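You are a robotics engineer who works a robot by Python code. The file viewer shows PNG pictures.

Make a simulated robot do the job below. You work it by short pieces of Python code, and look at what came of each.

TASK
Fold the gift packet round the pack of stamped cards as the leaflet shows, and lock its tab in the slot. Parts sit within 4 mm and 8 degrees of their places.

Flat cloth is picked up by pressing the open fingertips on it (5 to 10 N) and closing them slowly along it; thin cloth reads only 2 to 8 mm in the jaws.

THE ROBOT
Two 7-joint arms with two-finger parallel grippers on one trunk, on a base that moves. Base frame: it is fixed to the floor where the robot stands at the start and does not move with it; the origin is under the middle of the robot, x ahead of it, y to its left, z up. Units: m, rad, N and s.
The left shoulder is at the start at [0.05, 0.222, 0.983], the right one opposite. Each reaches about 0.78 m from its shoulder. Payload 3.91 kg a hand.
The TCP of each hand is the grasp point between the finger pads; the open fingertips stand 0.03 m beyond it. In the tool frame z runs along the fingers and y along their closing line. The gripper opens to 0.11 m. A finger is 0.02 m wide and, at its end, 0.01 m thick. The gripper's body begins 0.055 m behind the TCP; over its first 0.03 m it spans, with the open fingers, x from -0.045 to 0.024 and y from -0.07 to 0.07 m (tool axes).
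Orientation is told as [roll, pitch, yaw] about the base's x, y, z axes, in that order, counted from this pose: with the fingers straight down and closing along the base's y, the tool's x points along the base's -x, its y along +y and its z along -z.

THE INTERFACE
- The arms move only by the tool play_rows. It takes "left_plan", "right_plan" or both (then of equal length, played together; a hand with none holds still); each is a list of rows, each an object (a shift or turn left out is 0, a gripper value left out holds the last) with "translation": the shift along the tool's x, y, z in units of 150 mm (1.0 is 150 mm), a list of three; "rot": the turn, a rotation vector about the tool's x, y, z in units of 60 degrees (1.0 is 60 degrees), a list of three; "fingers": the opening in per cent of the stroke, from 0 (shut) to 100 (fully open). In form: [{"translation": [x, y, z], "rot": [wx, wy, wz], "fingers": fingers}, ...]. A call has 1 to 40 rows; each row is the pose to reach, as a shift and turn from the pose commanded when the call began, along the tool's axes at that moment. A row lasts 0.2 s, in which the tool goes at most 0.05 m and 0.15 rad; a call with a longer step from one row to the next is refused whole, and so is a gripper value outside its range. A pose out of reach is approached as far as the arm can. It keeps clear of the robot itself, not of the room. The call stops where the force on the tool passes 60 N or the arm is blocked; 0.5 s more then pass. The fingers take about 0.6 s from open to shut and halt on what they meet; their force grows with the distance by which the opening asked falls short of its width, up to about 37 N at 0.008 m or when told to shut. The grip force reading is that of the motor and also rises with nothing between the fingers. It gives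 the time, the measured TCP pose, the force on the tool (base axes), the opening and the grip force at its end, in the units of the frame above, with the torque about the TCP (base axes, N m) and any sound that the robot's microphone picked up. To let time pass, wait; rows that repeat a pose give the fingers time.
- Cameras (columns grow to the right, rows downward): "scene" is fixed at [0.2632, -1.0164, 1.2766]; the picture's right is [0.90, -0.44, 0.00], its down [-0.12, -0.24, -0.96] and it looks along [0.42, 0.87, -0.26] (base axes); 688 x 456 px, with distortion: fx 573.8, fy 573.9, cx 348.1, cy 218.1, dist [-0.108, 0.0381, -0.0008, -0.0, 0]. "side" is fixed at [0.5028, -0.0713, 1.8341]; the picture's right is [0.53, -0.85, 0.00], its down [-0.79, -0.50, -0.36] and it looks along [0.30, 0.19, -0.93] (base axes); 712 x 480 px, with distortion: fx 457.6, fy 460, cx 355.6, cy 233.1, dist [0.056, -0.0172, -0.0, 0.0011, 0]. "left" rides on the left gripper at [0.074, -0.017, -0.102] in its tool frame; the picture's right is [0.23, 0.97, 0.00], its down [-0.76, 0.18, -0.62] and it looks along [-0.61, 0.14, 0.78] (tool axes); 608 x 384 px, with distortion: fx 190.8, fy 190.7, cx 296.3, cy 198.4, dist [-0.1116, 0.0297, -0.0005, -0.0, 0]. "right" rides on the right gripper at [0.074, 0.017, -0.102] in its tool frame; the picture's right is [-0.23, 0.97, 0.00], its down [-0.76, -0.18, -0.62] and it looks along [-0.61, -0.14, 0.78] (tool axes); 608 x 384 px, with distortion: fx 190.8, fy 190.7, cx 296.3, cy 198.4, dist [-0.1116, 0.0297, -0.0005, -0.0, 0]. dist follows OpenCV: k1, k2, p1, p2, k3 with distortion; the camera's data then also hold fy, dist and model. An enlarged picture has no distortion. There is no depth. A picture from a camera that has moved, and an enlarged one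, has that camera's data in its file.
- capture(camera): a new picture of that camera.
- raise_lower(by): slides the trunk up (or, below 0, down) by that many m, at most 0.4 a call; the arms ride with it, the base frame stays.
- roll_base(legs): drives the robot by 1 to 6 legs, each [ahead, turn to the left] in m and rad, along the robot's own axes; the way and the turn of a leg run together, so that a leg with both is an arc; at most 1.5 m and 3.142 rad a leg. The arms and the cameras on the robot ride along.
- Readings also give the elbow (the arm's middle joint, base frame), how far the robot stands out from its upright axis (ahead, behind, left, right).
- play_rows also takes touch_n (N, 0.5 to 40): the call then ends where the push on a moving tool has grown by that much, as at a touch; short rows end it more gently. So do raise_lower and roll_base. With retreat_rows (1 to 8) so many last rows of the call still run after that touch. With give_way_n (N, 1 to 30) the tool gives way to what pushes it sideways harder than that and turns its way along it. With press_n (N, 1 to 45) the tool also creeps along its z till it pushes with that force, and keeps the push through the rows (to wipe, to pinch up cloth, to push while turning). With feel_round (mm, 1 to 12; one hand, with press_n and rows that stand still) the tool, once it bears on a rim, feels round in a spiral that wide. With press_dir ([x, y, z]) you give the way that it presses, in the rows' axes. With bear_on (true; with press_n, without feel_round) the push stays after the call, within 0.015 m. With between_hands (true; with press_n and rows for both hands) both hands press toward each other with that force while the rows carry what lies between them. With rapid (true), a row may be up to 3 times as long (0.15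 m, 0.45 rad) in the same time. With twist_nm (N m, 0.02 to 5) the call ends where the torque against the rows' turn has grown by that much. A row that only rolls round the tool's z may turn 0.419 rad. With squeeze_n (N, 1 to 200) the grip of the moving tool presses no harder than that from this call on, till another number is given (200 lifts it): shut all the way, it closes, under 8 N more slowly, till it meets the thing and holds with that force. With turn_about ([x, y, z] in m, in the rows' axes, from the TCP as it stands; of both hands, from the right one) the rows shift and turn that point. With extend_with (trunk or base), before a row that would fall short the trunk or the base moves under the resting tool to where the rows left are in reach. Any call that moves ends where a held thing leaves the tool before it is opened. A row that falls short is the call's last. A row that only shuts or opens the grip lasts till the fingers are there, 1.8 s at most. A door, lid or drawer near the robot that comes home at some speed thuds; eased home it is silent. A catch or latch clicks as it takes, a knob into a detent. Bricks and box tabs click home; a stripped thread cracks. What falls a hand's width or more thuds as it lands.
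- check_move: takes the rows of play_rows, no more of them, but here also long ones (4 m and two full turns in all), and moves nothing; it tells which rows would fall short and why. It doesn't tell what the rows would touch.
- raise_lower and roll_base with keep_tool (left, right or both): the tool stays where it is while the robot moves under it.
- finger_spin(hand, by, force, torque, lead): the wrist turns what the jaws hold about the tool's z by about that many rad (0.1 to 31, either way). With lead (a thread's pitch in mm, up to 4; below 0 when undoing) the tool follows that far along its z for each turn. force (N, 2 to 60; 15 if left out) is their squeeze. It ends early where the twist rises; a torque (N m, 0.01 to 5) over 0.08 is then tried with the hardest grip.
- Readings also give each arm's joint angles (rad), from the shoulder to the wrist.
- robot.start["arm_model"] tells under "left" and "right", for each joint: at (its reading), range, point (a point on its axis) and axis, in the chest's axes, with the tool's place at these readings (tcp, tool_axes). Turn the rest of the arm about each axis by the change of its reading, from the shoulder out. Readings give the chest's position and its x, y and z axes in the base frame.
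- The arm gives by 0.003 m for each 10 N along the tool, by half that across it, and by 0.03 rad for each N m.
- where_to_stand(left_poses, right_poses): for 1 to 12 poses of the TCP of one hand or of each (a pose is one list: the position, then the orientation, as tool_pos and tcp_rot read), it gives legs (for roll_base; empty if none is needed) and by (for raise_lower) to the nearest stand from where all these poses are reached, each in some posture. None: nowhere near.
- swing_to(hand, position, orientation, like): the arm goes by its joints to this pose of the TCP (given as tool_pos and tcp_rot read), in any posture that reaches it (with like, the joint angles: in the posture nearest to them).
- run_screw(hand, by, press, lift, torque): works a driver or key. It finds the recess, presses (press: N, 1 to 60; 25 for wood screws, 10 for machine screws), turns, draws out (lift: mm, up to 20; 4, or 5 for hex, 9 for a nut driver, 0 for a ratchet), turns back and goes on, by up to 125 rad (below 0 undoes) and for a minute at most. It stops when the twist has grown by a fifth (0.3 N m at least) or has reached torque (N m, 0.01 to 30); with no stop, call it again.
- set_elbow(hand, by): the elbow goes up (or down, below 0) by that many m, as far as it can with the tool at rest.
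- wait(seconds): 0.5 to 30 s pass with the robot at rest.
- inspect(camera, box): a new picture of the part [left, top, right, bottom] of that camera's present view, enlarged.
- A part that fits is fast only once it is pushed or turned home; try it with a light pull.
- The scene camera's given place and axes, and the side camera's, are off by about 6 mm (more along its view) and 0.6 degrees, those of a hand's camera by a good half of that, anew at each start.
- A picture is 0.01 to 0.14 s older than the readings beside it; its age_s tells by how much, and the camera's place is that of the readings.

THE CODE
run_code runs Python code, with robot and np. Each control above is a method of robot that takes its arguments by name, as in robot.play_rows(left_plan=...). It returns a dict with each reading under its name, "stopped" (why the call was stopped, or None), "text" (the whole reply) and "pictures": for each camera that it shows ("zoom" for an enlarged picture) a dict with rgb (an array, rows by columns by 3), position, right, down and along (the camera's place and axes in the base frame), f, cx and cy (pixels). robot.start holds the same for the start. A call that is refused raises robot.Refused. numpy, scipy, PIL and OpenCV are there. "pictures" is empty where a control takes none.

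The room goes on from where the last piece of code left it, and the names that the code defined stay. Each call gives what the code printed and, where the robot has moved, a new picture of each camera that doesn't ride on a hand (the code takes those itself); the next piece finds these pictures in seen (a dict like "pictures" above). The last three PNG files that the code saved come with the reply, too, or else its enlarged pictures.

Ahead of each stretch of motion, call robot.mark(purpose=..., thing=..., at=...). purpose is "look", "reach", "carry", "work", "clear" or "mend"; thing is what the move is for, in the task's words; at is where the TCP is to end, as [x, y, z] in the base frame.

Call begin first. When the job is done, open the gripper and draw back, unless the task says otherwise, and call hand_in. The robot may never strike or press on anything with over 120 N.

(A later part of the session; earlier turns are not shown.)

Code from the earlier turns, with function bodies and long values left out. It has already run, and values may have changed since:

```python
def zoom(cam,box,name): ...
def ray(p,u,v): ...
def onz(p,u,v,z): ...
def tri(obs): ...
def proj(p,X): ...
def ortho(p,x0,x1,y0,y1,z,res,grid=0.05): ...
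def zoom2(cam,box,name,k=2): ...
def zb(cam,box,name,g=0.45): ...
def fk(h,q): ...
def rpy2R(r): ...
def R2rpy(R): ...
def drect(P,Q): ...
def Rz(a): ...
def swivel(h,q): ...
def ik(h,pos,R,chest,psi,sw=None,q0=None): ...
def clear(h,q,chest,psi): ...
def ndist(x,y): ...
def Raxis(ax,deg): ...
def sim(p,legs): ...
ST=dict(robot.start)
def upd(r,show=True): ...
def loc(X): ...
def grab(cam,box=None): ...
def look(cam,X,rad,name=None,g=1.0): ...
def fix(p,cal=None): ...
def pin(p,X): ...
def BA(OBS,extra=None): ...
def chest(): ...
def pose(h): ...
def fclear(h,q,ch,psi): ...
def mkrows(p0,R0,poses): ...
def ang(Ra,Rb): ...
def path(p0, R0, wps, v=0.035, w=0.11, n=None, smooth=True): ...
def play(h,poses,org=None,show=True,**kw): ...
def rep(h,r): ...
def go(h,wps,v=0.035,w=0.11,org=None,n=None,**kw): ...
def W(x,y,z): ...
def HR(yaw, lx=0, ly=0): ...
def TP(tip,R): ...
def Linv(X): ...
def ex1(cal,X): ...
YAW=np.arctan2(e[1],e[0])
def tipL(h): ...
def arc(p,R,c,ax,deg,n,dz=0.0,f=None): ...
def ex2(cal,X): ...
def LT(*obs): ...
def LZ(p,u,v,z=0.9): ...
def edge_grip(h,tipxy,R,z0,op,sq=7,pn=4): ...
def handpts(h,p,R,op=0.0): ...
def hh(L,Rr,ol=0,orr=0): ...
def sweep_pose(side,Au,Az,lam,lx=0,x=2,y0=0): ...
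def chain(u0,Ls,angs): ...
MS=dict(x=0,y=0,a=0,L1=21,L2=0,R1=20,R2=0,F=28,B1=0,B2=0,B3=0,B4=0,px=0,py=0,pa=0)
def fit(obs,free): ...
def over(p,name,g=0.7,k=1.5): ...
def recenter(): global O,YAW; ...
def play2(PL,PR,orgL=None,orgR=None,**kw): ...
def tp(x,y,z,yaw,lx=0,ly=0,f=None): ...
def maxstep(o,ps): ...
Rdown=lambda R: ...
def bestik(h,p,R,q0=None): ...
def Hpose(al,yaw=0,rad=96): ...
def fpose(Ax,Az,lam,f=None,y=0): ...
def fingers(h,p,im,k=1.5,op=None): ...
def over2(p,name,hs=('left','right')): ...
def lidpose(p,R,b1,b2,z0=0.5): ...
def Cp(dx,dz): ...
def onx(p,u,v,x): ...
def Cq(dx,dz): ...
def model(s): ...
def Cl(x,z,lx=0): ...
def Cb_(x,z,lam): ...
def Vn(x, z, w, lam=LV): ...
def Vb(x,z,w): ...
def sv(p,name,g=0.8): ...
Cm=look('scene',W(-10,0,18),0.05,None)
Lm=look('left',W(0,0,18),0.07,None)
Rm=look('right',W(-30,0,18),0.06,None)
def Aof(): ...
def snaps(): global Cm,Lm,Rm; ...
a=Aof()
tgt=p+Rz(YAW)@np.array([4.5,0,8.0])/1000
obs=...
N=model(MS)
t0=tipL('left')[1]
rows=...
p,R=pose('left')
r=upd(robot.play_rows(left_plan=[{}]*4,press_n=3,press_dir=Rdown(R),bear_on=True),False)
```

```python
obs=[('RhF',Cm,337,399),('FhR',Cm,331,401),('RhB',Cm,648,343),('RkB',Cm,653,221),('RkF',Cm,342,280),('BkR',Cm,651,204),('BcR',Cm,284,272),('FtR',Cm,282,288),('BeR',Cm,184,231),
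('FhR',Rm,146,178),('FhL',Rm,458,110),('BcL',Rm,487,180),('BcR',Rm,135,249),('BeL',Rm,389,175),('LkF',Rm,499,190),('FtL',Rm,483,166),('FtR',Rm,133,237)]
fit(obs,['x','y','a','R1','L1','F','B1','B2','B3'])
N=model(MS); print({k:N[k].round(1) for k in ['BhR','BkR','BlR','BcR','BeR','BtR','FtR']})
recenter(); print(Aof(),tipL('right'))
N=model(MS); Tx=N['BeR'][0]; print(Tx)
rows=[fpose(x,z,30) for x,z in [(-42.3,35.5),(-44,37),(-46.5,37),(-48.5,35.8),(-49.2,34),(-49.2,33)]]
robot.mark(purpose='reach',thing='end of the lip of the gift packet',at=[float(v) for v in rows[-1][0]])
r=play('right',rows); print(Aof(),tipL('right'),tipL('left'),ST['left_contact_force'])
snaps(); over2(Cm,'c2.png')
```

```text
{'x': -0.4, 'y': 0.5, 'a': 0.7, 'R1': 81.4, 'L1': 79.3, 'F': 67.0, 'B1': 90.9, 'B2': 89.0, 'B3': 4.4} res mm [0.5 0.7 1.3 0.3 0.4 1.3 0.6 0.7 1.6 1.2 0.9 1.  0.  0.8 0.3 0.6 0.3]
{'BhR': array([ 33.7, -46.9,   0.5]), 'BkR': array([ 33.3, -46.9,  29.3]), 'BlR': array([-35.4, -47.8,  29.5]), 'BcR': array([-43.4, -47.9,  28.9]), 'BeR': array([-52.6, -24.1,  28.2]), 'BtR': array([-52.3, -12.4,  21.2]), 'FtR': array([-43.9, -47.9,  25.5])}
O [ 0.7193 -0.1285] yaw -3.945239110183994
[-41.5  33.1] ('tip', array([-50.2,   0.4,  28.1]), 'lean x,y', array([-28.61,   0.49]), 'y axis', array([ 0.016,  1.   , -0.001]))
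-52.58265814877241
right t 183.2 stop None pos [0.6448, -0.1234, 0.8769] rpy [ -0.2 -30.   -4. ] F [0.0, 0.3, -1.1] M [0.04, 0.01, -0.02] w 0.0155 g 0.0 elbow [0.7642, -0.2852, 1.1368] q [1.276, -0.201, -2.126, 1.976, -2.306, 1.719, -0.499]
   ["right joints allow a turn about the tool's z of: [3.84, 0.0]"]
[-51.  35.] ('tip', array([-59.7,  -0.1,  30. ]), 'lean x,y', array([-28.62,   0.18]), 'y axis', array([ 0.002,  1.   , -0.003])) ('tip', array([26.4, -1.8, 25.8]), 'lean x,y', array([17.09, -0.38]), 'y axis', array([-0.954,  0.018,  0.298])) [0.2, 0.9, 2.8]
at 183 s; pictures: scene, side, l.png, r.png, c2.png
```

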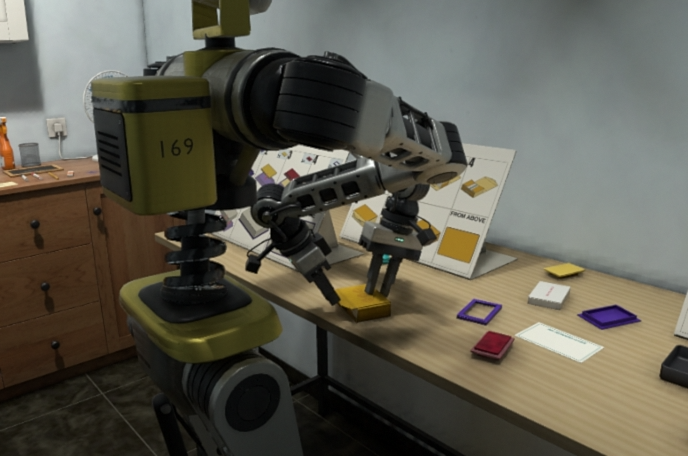

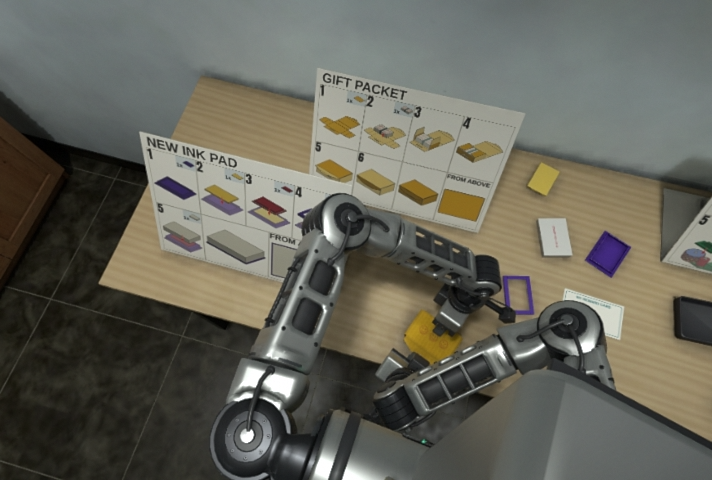

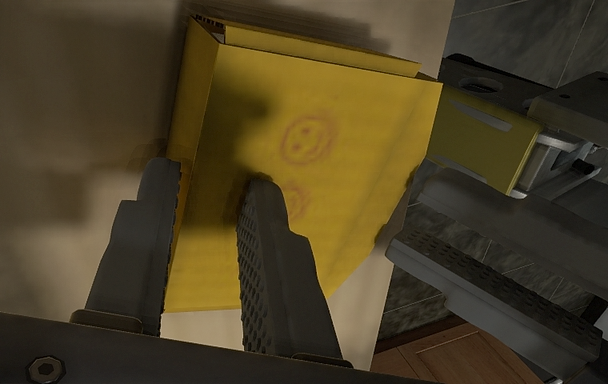

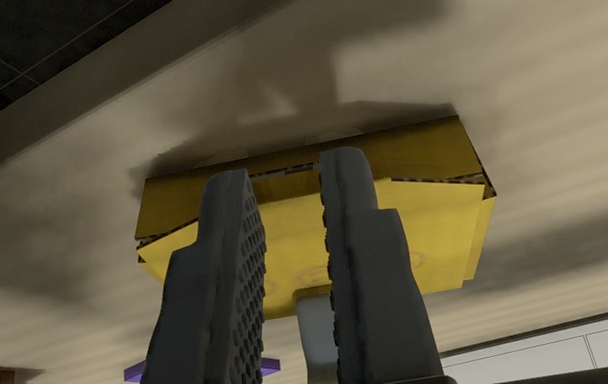

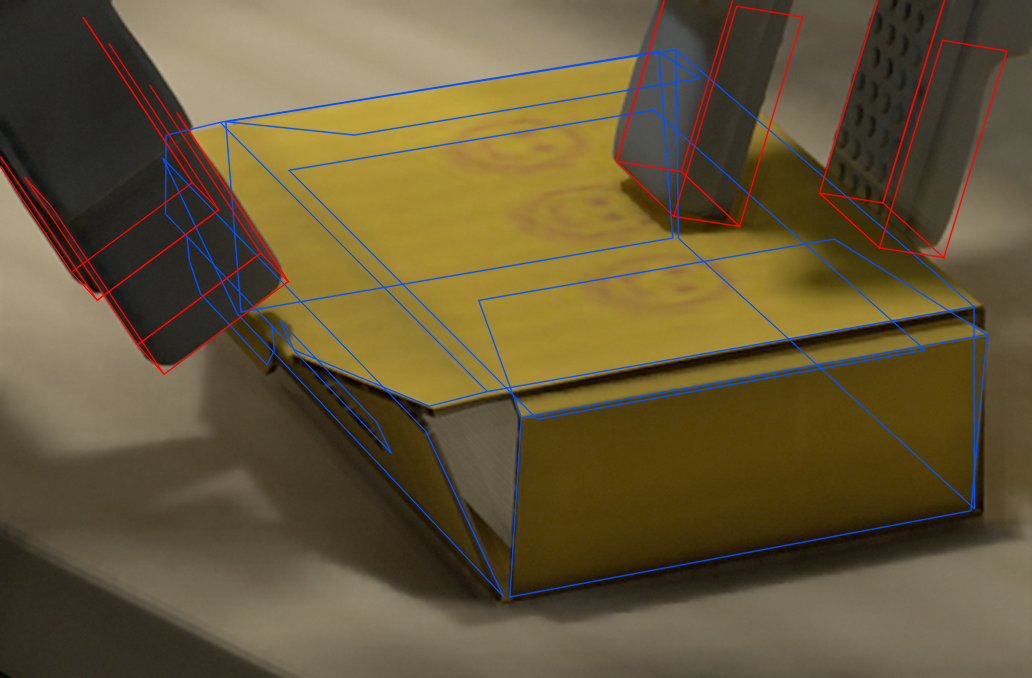

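```python
def sh(h,pts,**kw):
    p,R=pose(h); return play(h,[(p+Rz(YAW)@np.array([x,0,z])/1000,R,None) for x,z in pts],**kw)
p,R=pose('right')
robot.mark(purpose='work',thing='lip of the gift packet',at=[float(v) for v in p+Rz(YAW)@np.array([3.6,0,-8.5])/1000])
r=sh('right',[(1.2,-0.6),(2.4,-1.8),(3,-3.6),(3.2,-5.5),(3.4,-7.3),(3.6,-8.5)]); print(Aof(),tipL('right'),tipL('left'),ST['left_contact_force'])
snaps(); over2(Cm,'c2.png'); Cz=look('scene',W(-44,-25,22),0.018,None); sv(Cz,'cz.png',0.5)
```

```text
right t 184.6 stop None pos [0.6489, -0.1237, 0.8678] rpy [ -0.1 -30.2  -4. ] F [0.6, 0.7, 3.5] M [-0.03, -0.08, 0.01] w 0.0155 g 0.4 elbow [0.7665, -0.2832, 1.1366] q [1.269, -0.199, -2.145, 1.957, -2.32, 1.702, -0.503]
   ["right joints allow a turn about the tool's z of: [4.014, -0.175]"]
[-46.9  26. ] ('tip', array([-55.5,  -0.1,  21. ]), 'lean x,y', array([-28.82,   0.15]), 'y axis', array([ 0.002,  1.   , -0.002])) ('tip', array([26.3, -1.8, 25.9]), 'lean x,y', array([17.09, -0.38]), 'y axis', array([-0.954,  0.018,  0.298])) [-1.1, 0.6, 2.7]
at 185 s; pictures: scene, side, r.png, c2.png, cz.png
```

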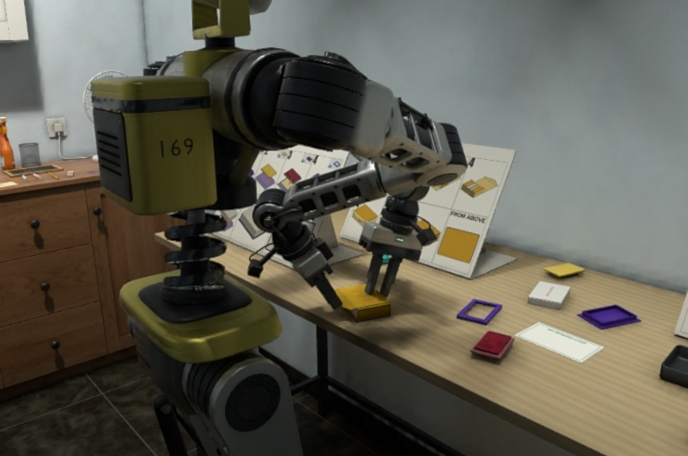

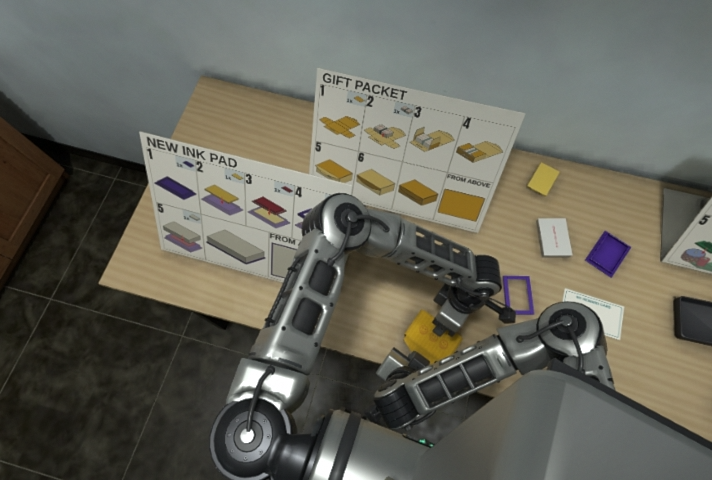

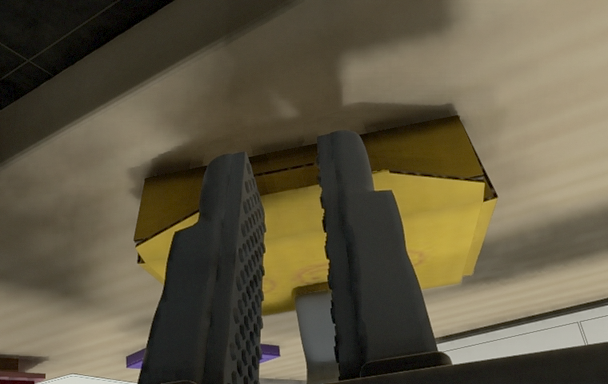

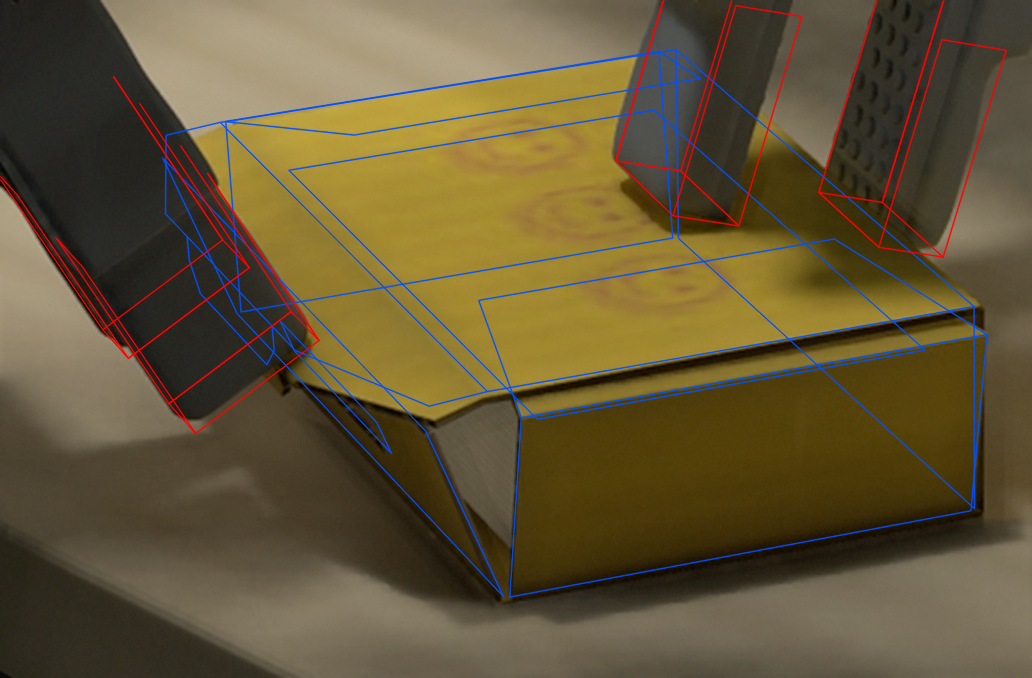

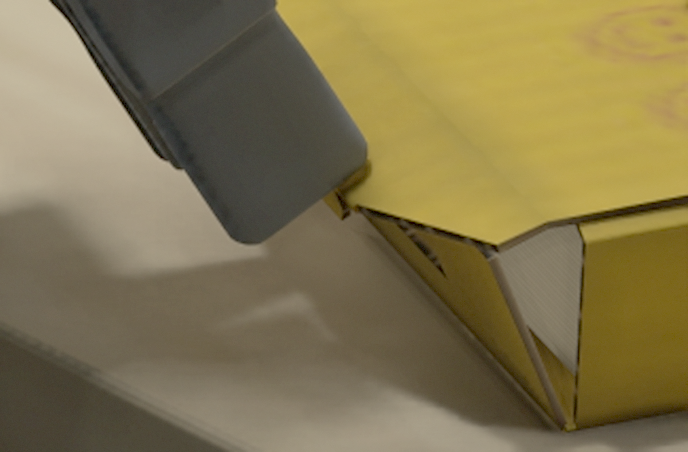

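```python
p,R=pose('right')
robot.mark(purpose='work',thing='lip of the gift packet',at=[float(v) for v in p+Rz(YAW)@np.array([5.6,0,-2.3])/1000])
r=sh('right',[(0.8,-0.4),(1.8,-0.9),(2.8,-1.4),(3.8,-1.8),(4.8,-2.1),(5.6,-2.3)],touch_n=10); print(Aof(),tipL('right'),tipL('left'),ST['left_contact_force'])
snaps(); over2(Cm,'c2.png'); Cz=look('scene',W(-44,-25,22),0.018,None); sv(Cz,'cz.png',0.5)
```

```text
right t 186.2 stop None pos [0.6512, -0.1247, 0.8667] rpy [  0.1 -29.9  -3.8] F [-5.0, -0.3, 6.8] M [-0.05, -0.06, -0.03] w 0.0155 g 0.3 elbow [0.7656, -0.2858, 1.1341] q [1.271, -0.192, -2.147, 1.955, -2.321, 1.688, -0.51]
   ["right joints allow a turn about the tool's z of: [4.014, -2.618]"]
[-44.6  24.8] ('tip', array([-53.3,  -0.8,  19.8]), 'lean x,y', array([-28.57,  -0.17]), 'y axis', array([-0.003,  1.   ,  0.002])) ('tip', array([25.7, -1.7, 26.7]), 'lean x,y', array([17.04, -0.38]), 'y axis', array([-0.955,  0.018,  0.297])) [2.1, 0.8, 1.5]
at 186 s; pictures: scene, side, r.png, c2.png, cz.png
```

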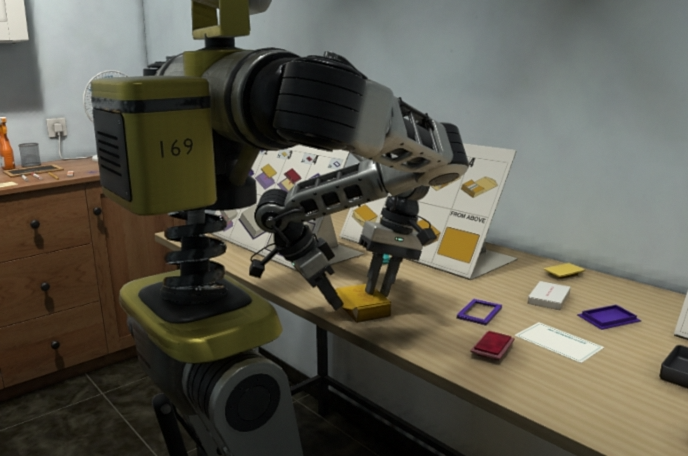

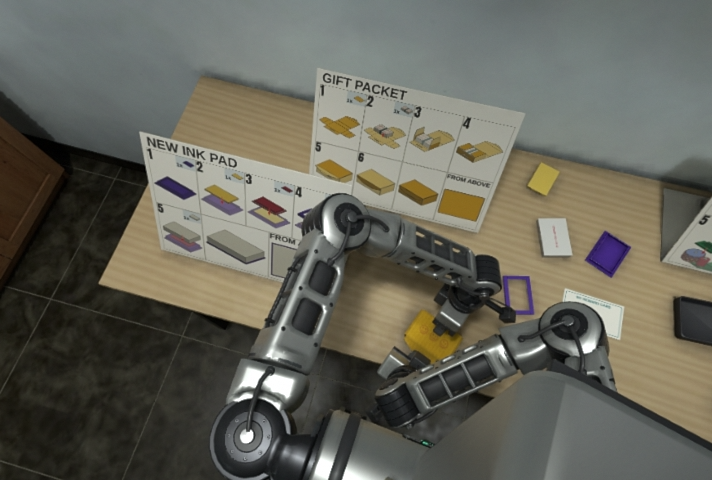

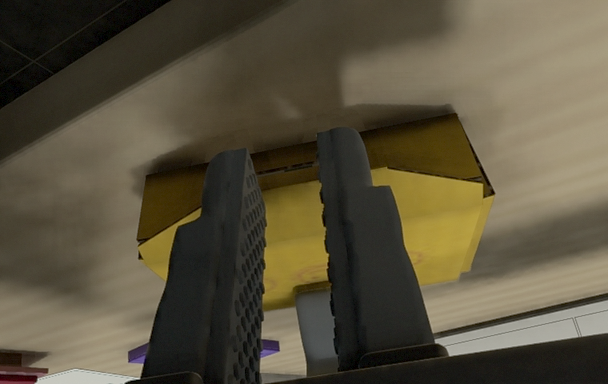

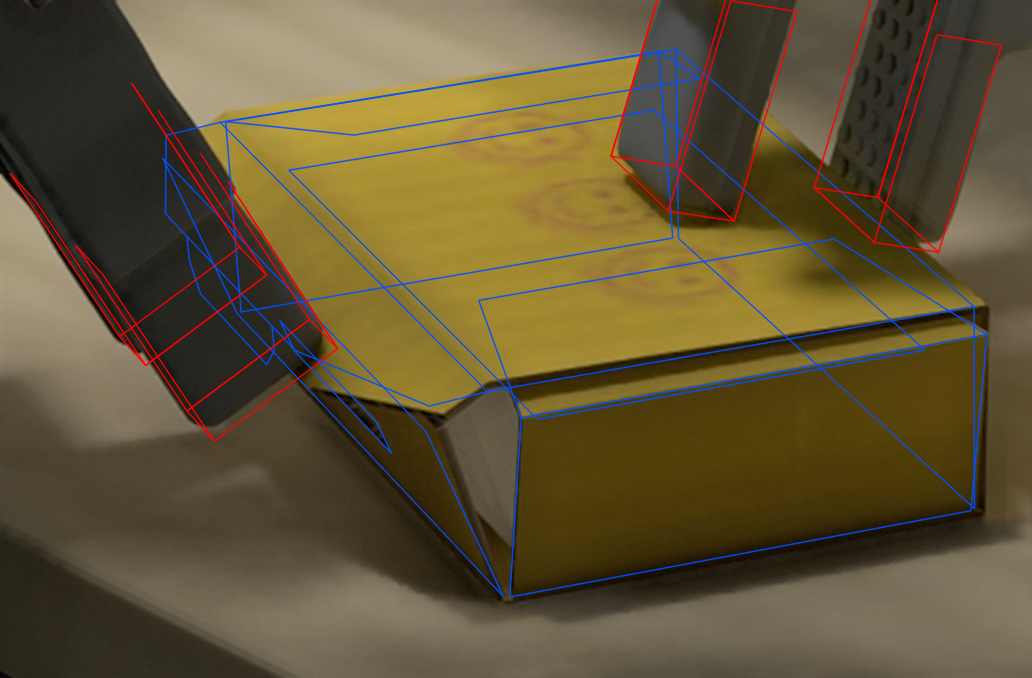

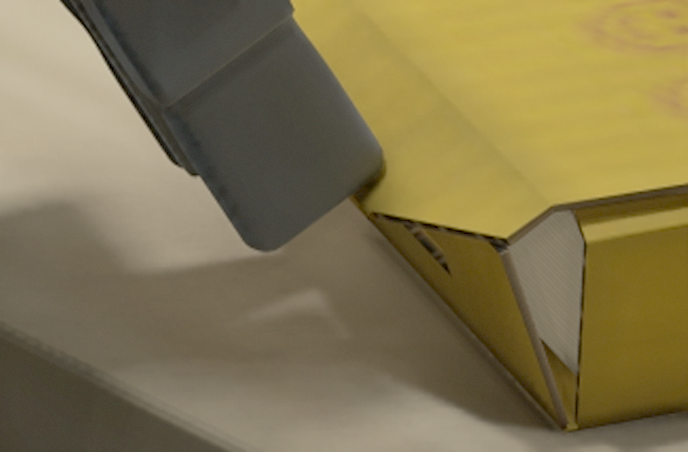

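```python
MS.update(B3=35,F=71)
obs=[('RhF',Cz,576,428),('FhR',Cz,568,430),('BlR',Cz,553,208),('BcR',Cz,508,241),('FtR',Cz,506,249),('BeR',Cz,373,214),('RkF',Cz,585,243),('BkR',Cm,659,204),('RhB',Cm,655,341),
('FhR',Rm,146,176),('FhL',Rm,456,113),('BcL',Rm,482,184),('BcR',Rm,138,246),('BeL',Rm,385,167),('LkF',Rm,496,195)]
fit(obs,['x','y','a','R1','L1','F','B1','B2','B3'])
N=model(MS); print({k:N[k].round(1) for k in ['BhR','BkR','BlR','BcR','BeR','BtR','FtR','Fs1R']})
over2(Cz,'cz2.png'); print(ST['left_contact_force'])
```

```text
{'x': 0.4, 'y': -0.3, 'a': -0.3, 'R1': 81.6, 'L1': 79.6, 'F': 71.8, 'B1': 89.4, 'B2': 89.5, 'B3': 30.4} res mm [0.4 0.7 0.7 0.4 0.3 0.8 0.2 1.  1.3 0.6 1.1 0.8 0.6 0.8 0.3]
{'BhR': array([ 33.6, -48.4,   0.5]), 'BkR': array([ 33.9, -48.4,  29.3]), 'BlR': array([-34.7, -48. ,  30.7]), 'BcR': array([-41.7, -48. ,  26.8]), 'BeR': array([-49.4, -24. ,  22.4]), 'BtR': array([-45.9, -12.3,  16.3]), 'FtR': array([-41.9, -48. ,  26.3]), 'Fs1R': array([-37.4, -17.6,  13.2])}
[2.1, 0.8, 1.5]
at 186 s; pictures: cz2.png
```

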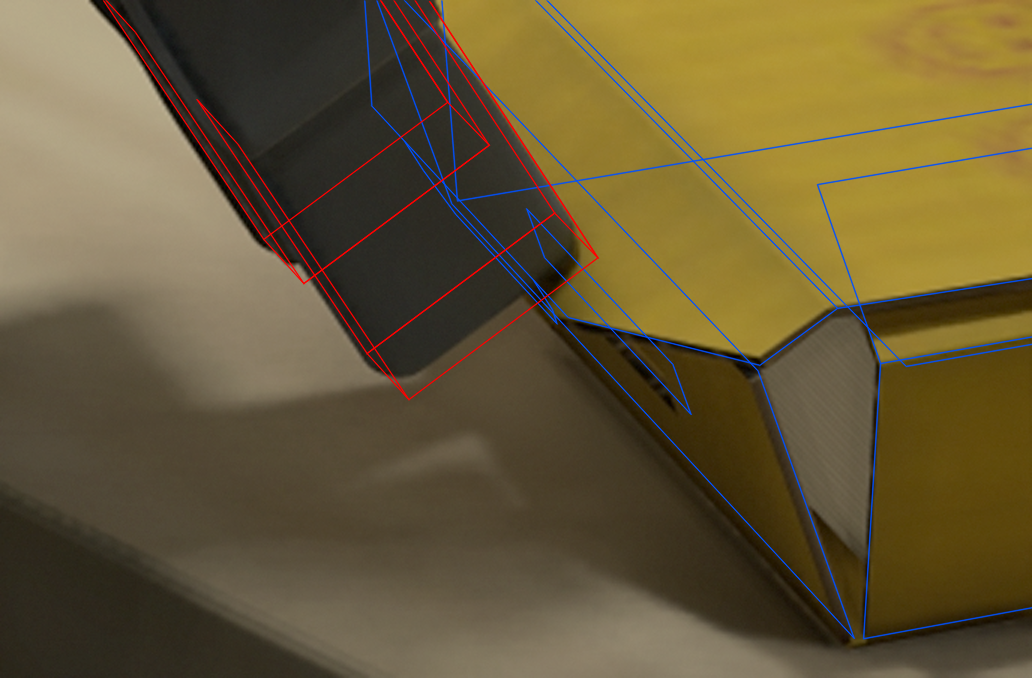

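```python
p,R=pose('right')
robot.mark(purpose='work',thing='lip of the gift packet',at=[float(v) for v in p+Rz(YAW)@np.array([4,0,-0.3])/1000])
r=sh('right',[(0.6,0),(1.3,0),(2,-0.1),(2.7,-0.1),(3.4,-0.2),(4,-0.3)],touch_n=6); print(Aof(),tipL('right'),tipL('left'),ST['left_contact_force'])
snaps(); over2(Cm,'c2.png'); Cz=look('scene',W(-44,-25,22),0.018,None); sv(Cz,'cz.png',0.5)
```

```text
right t 187.9 stop None pos [0.6543, -0.1237, 0.8671] rpy [  0.  -29.9  -3.8] F [-6.5, -1.2, 7.7] M [-0.09, -0.01, -0.05] w 0.0155 g 0.1 elbow [0.7695, -0.2881, 1.1358] q [1.278, -0.185, -2.145, 1.951, -2.321, 1.681, -0.518]
   ["right joints allow a turn about the tool's z of: [4.014, -2.618]"]
[-41.5  25.2] ('tip', array([-50.2,   0.4,  20.2]), 'lean x,y', array([-28.57,  -0.05]), 'y axis', array([-0.002,  1.   ,  0.   ])) ('tip', array([27.9, -2.2, 27.4]), 'lean x,y', array([16.77, -0.25]), 'y axis', array([-0.956,  0.014,  0.293])) [3.4, 0.9, 5.2]
at 188 s; pictures: scene, side, r.png, c2.png, cz.png
```

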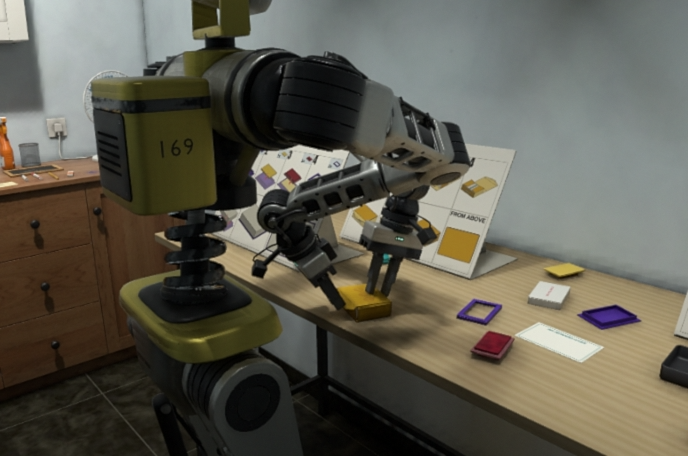

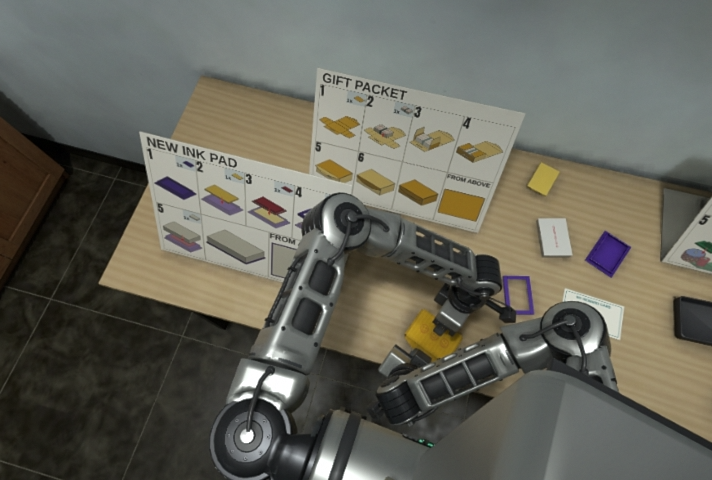

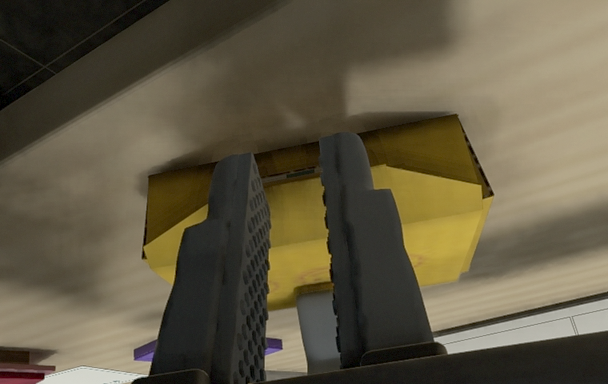

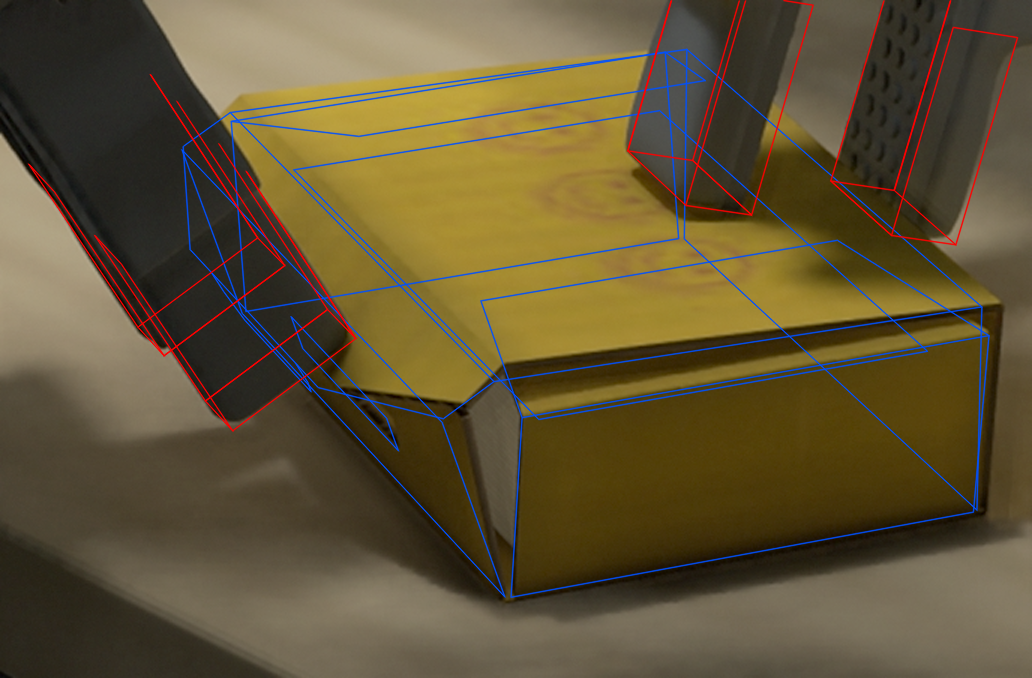

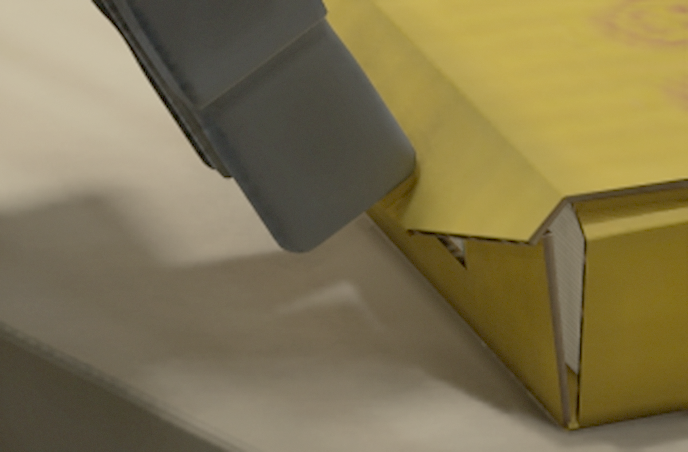

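```python
snaps(); Cz=look('scene',W(-44,-25,22),0.018,None); sv(Cz,'cz.png',0.5)
r=robot.capture(camera='right'); print(r['text'])
```

```text
taken
at 188 s; pictures: l.png, r.png, cz.png
```

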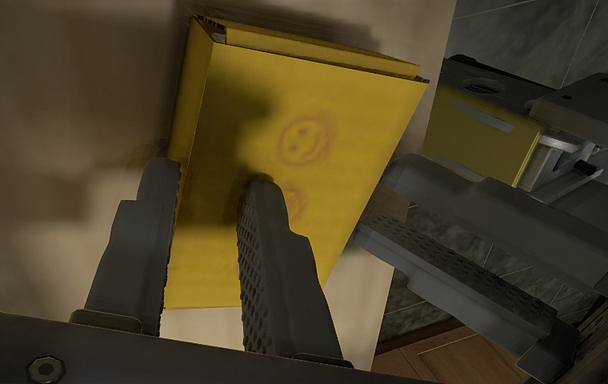

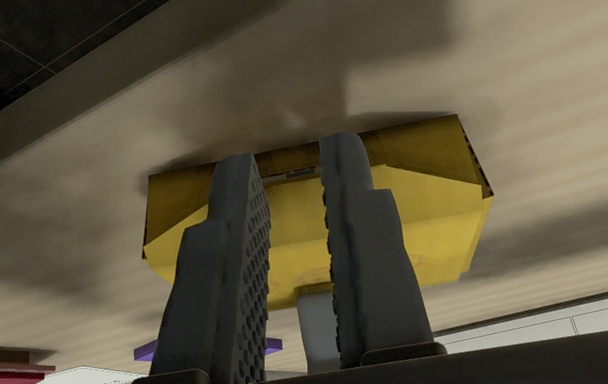

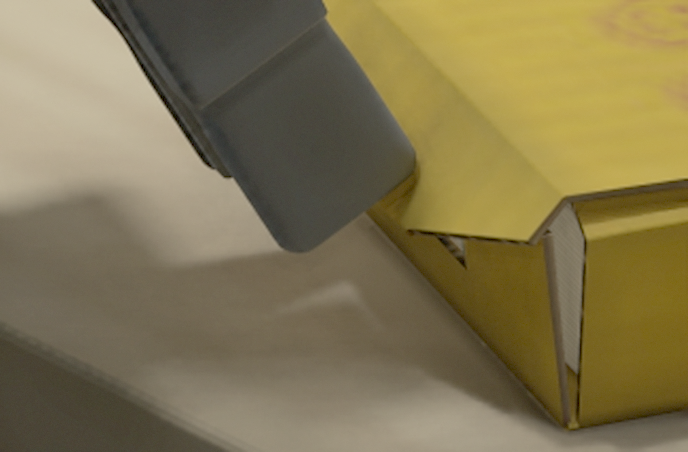

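```python
MS.update(B3=50,F=83)
obs=[('RhF',Cz,578,428),('FhR',Cz,568,430),('BlR',Cz,565,198),('BcR',Cz,531,243),('FtR',Cz,547,233),('BeR',Cz,409,231),('RkF',Cz,586,243),('Fs0R',Cz,466,267),
('FhR',Rm,148,176),('FhL',Rm,457,114),('BcL',Rm,481,185),('BcR',Rm,143,246),('BeL',Rm,385,165),('LkF',Rm,494,195),('BkR',Lm,214,42)]
fit(obs,['x','y','a','R1','L1','F','B1','B2','B3'])
N=model(MS); print({k:N[k].round(1) for k in ['BhR','BkR','BlR','BcR','BeR','BtR','FtR','Fs0R','Fs1R']})
over2(Cz,'cz2.png'); over2(Cm,'c2.png'); sv(Cm,'c.png',0.65)
```

```text
{'x': 0.2, 'y': -0.4, 'a': -0.6, 'R1': 80.8, 'L1': 81.0, 'F': 84.3, 'B1': 84.8, 'B2': 93.4, 'B3': 45.8} res mm [0.8 0.6 0.9 0.4 0.4 0.8 0.2 0.8 0.3 0.8 0.9 0.6 1.  0.3 1.6]
{'BhR': array([ 33.3, -48.6,   0.5]), 'BkR': array([ 35.9, -48.6,  29.2]), 'BlR': array([-32.8, -48. ,  31.4]), 'BcR': array([-38.5, -47.9,  25.8]), 'BeR': array([-44.8, -23.9,  19.6]), 'BtR': array([-39.8, -12.3,  14.5]), 'FtR': array([-36.4, -47.9,  27.6]), 'Fs0R': array([-34.3, -17.5,   8.7]), 'Fs1R': array([-34.8, -17.5,  13.8])}
at 188 s; pictures: cz2.png, c2.png, c.png
```

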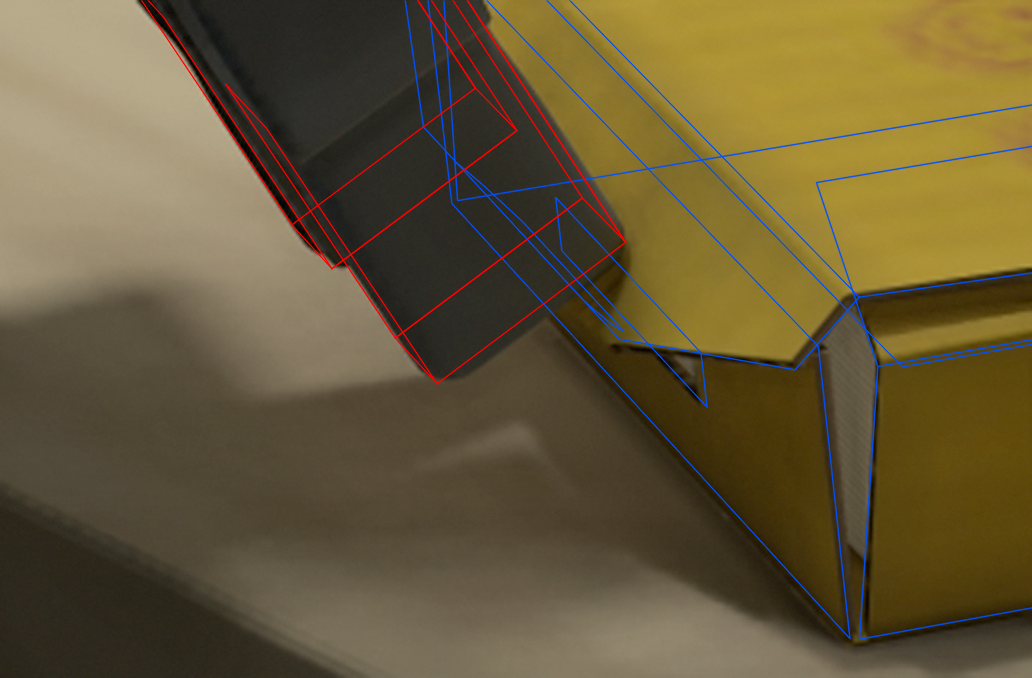

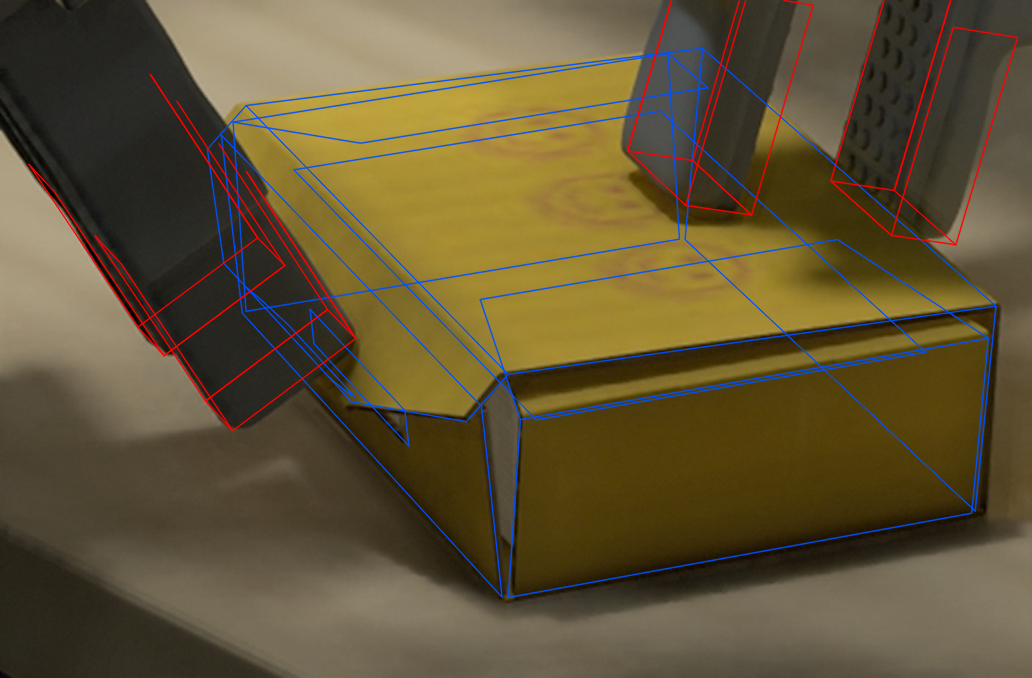

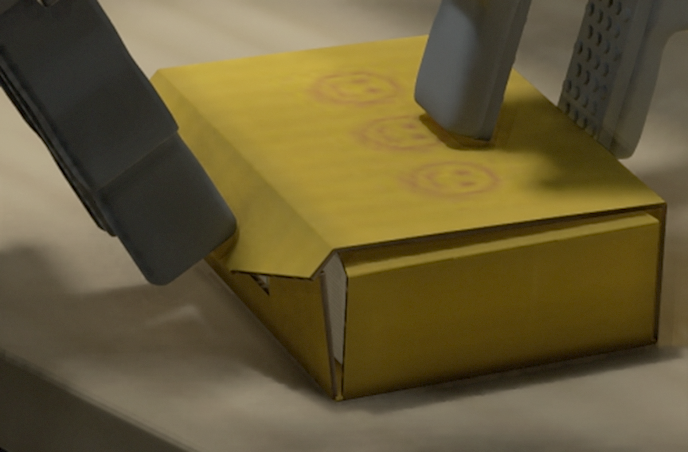

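```python
p,R=pose('right')
robot.mark(purpose='work',thing='tab of the gift packet toward its slot',at=[float(v) for v in p+Rz(YAW)@np.array([1.4,0,-4.0])/1000])
r=sh('right',[(0.1,-0.6),(0.3,-1.4),(0.55,-2.2),(0.8,-2.9),(1.1,-3.5),(1.4,-4.0),(1.4,-4.0)],touch_n=7); print(Aof(),tipL('right'),tipL('left'),ST['left_contact_force'])
snaps(); snaps(); over2(Cm,'c2.png'); Cz=look('scene',W(-44,-25,22),0.018,None); sv(Cz,'cz.png',0.5)
```

```text
right t 190.0 stop None pos [0.6591, -0.1249, 0.8613] rpy [ -0.1 -30.   -4. ] F [-3.1, -0.2, 3.7] M [-0.06, -0.04, -0.03] w 0.0155 g 0.4 elbow [0.7693, -0.2904, 1.1337] q [1.274, -0.18, -2.157, 1.937, -2.332, 1.665, -0.524]
   ["right joints allow a turn about the tool's z of: [4.014, -2.618]"]
[-36.6  19.4] ('tip', array([-45.3,  -0.6,  14.4]), 'lean x,y', array([-28.62,   0.09]), 'y axis', array([ 0.002,  1.   , -0.001])) ('tip', array([26.7, -2.4, 26.2]), 'lean x,y', array([16.77, -0.25]), 'y axis', array([-0.956,  0.014,  0.293])) [3.9, 1.1, 2.3]
at 190 s; pictures: scene, side, r.png, c2.png, cz.png
```

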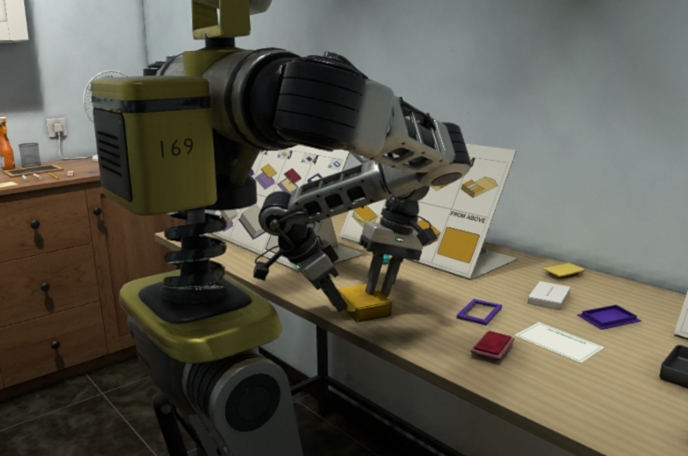

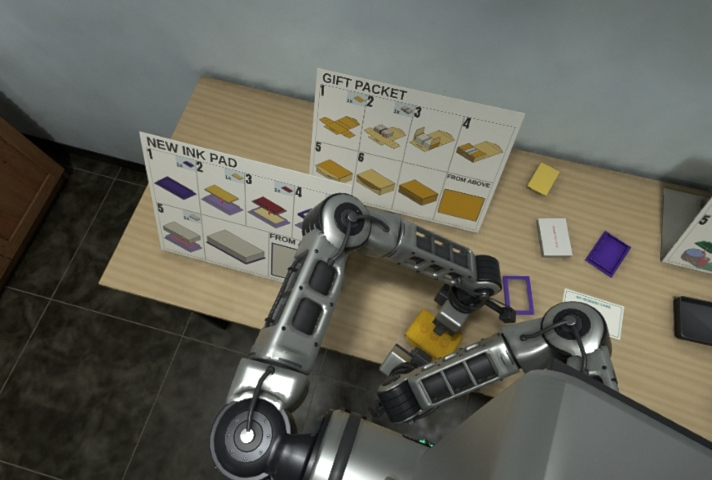

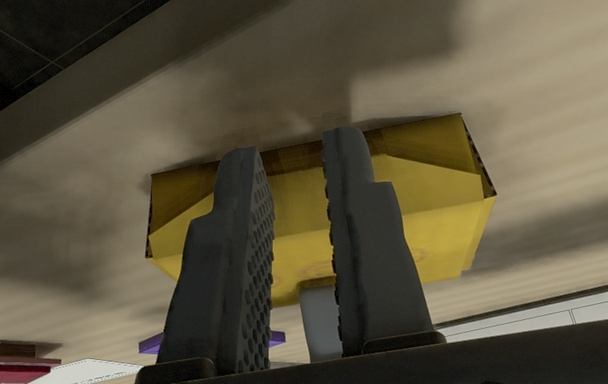

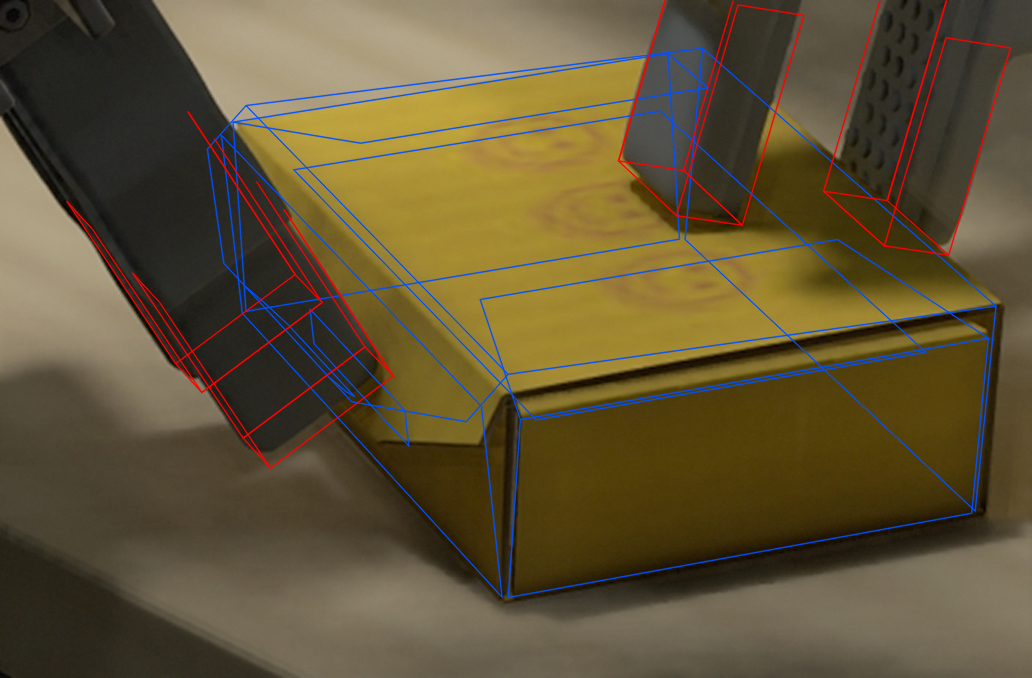

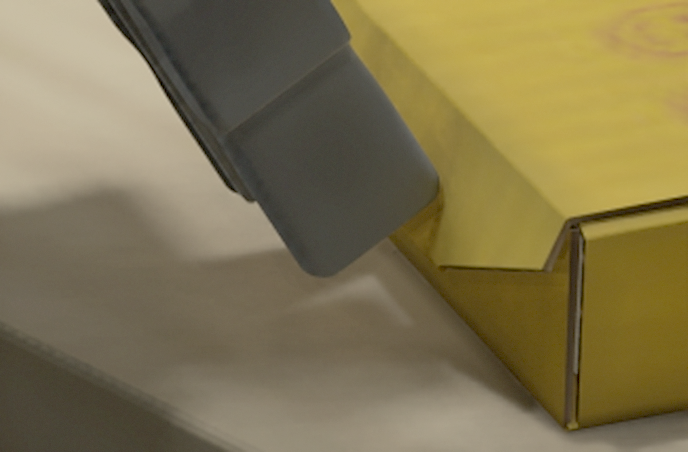

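```python
obs=[('RhF',Cz,578,428),('FhR',Cz,568,430),('BlR',Cz,568,221),('BcR',Cz,545,270),('FtR',Cz,574,229),('BeR',Cz,440,266),('RkF',Cz,585,241),
('FhR',Rm,151,174),('FhL',Rm,461,113),('BcL',Rm,481,175),('BcR',Rm,148,236),('BeL',Rm,387,153),('LkF',Rm,496,195),('BkR',Cm,668,201)]
fit(obs,['x','y','a','R1','L1','F','B1','B2','B3'])
N=model(MS); print({k:N[k].round(1) for k in ['BhR','BkR','BlR','BcR','BeR','BtR','FtR','Fs0R','Fs1R']})
Rz_=look('right',W(-37,0,12),0.022,None); sv(Rz_,'rz.png',0.45); over(Rz_,'rz2.png')
```

```text
{'x': 0.4, 'y': 0.6, 'a': -0.3, 'R1': 80.7, 'L1': 82.0, 'F': 92.2, 'B1': 84.3, 'B2': 96.3, 'B3': 58.7} res mm [1.  1.1 1.  0.2 1.  0.9 0.  0.5 0.8 1.4 1.2 1.2 0.5 0.8]
{'BhR': array([ 33.6, -47.4,   0.5]), 'BkR': array([ 36.5, -47.4,  29.2]), 'BlR': array([-32.2, -47.1,  28.5]), 'BcR': array([-36.3, -47.1,  21.6]), 'BeR': array([-40.7, -23.1,  13.9]), 'BtR': array([-34.7, -11.5,  10.3]), 'FtR': array([-32.3, -47.1,  27.7]), 'Fs0R': array([-32.9, -16.7,   8.7]), 'Fs1R': array([-32.7, -16.7,  13.9])}
at 190 s; pictures: rz.png, rz2.png
```

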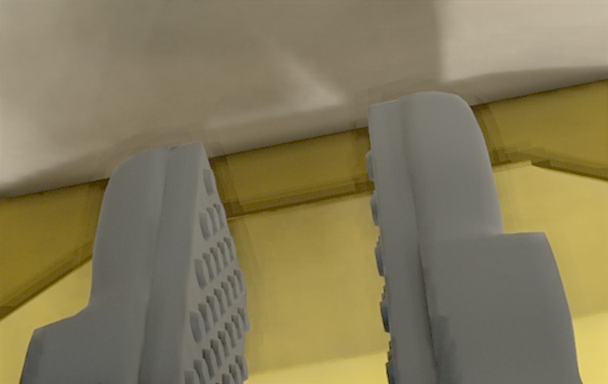

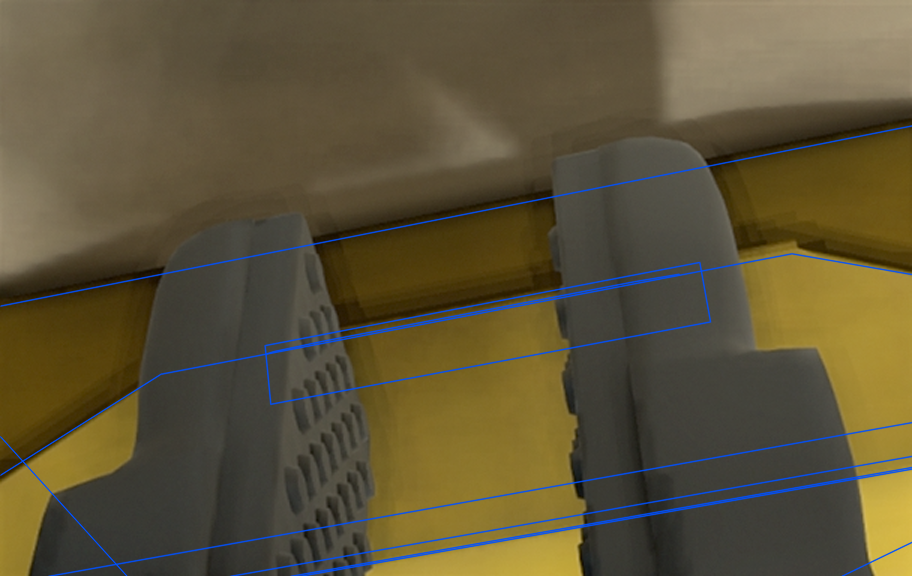

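```python
p,R=pose('left')
robot.mark(purpose='work',thing='back wall and lid of the gift packet',at=[float(v) for v in p+Rz(YAW)@np.array([-2.8,0,0])/1000])
r=sh('left',[(-0.5,0),(-1.1,0),(-1.7,0),(-2.3,0),(-2.8,0),(-2.8,0)],press_n=3,press_dir=Rdown(R),bear_on=True); print(Aof(),tipL('right'),tipL('left'),ST['right_contact_force'])
snaps(); snaps(); over2(Cm,'c2.png'); Cz=look('scene',W(-44,-25,22),0.018,None); sv(Cz,'cz.png',0.5); Rz_=look('right',W(-37,0,12),0.03,None); sv(Rz_,'rz.png',0.45)
```

```text
left t 191.4 stop None pos [0.7533, -0.133, 0.8755] rpy [16.9  0.  85.2] F [5.6, -0.1, 4.9] M [0.04, -0.06, 0.02] w 0.0218 g 1.3 elbow [0.7092, 0.0934, 1.1973] q [1.494, 0.098, -2.07, 1.518, -1.34, 1.197, -0.539]
   ["left joints allow a turn about the tool's z of: [2.443, -3.84]"]
[-36.9  18.9] ('tip', array([-45.6,  -0.4,  13.9]), 'lean x,y', array([-28.57,   0.03]), 'y axis', array([-0.   ,  1.   , -0.001])) ('tip', array([25.5, -2. , 25.9]), 'lean x,y', array([16.66, -0.25]), 'y axis', array([-0.957,  0.014,  0.291])) [-1.7, -0.5, 2.6]
at 192 s; pictures: scene, side, c2.png, cz.png, rz.png
```

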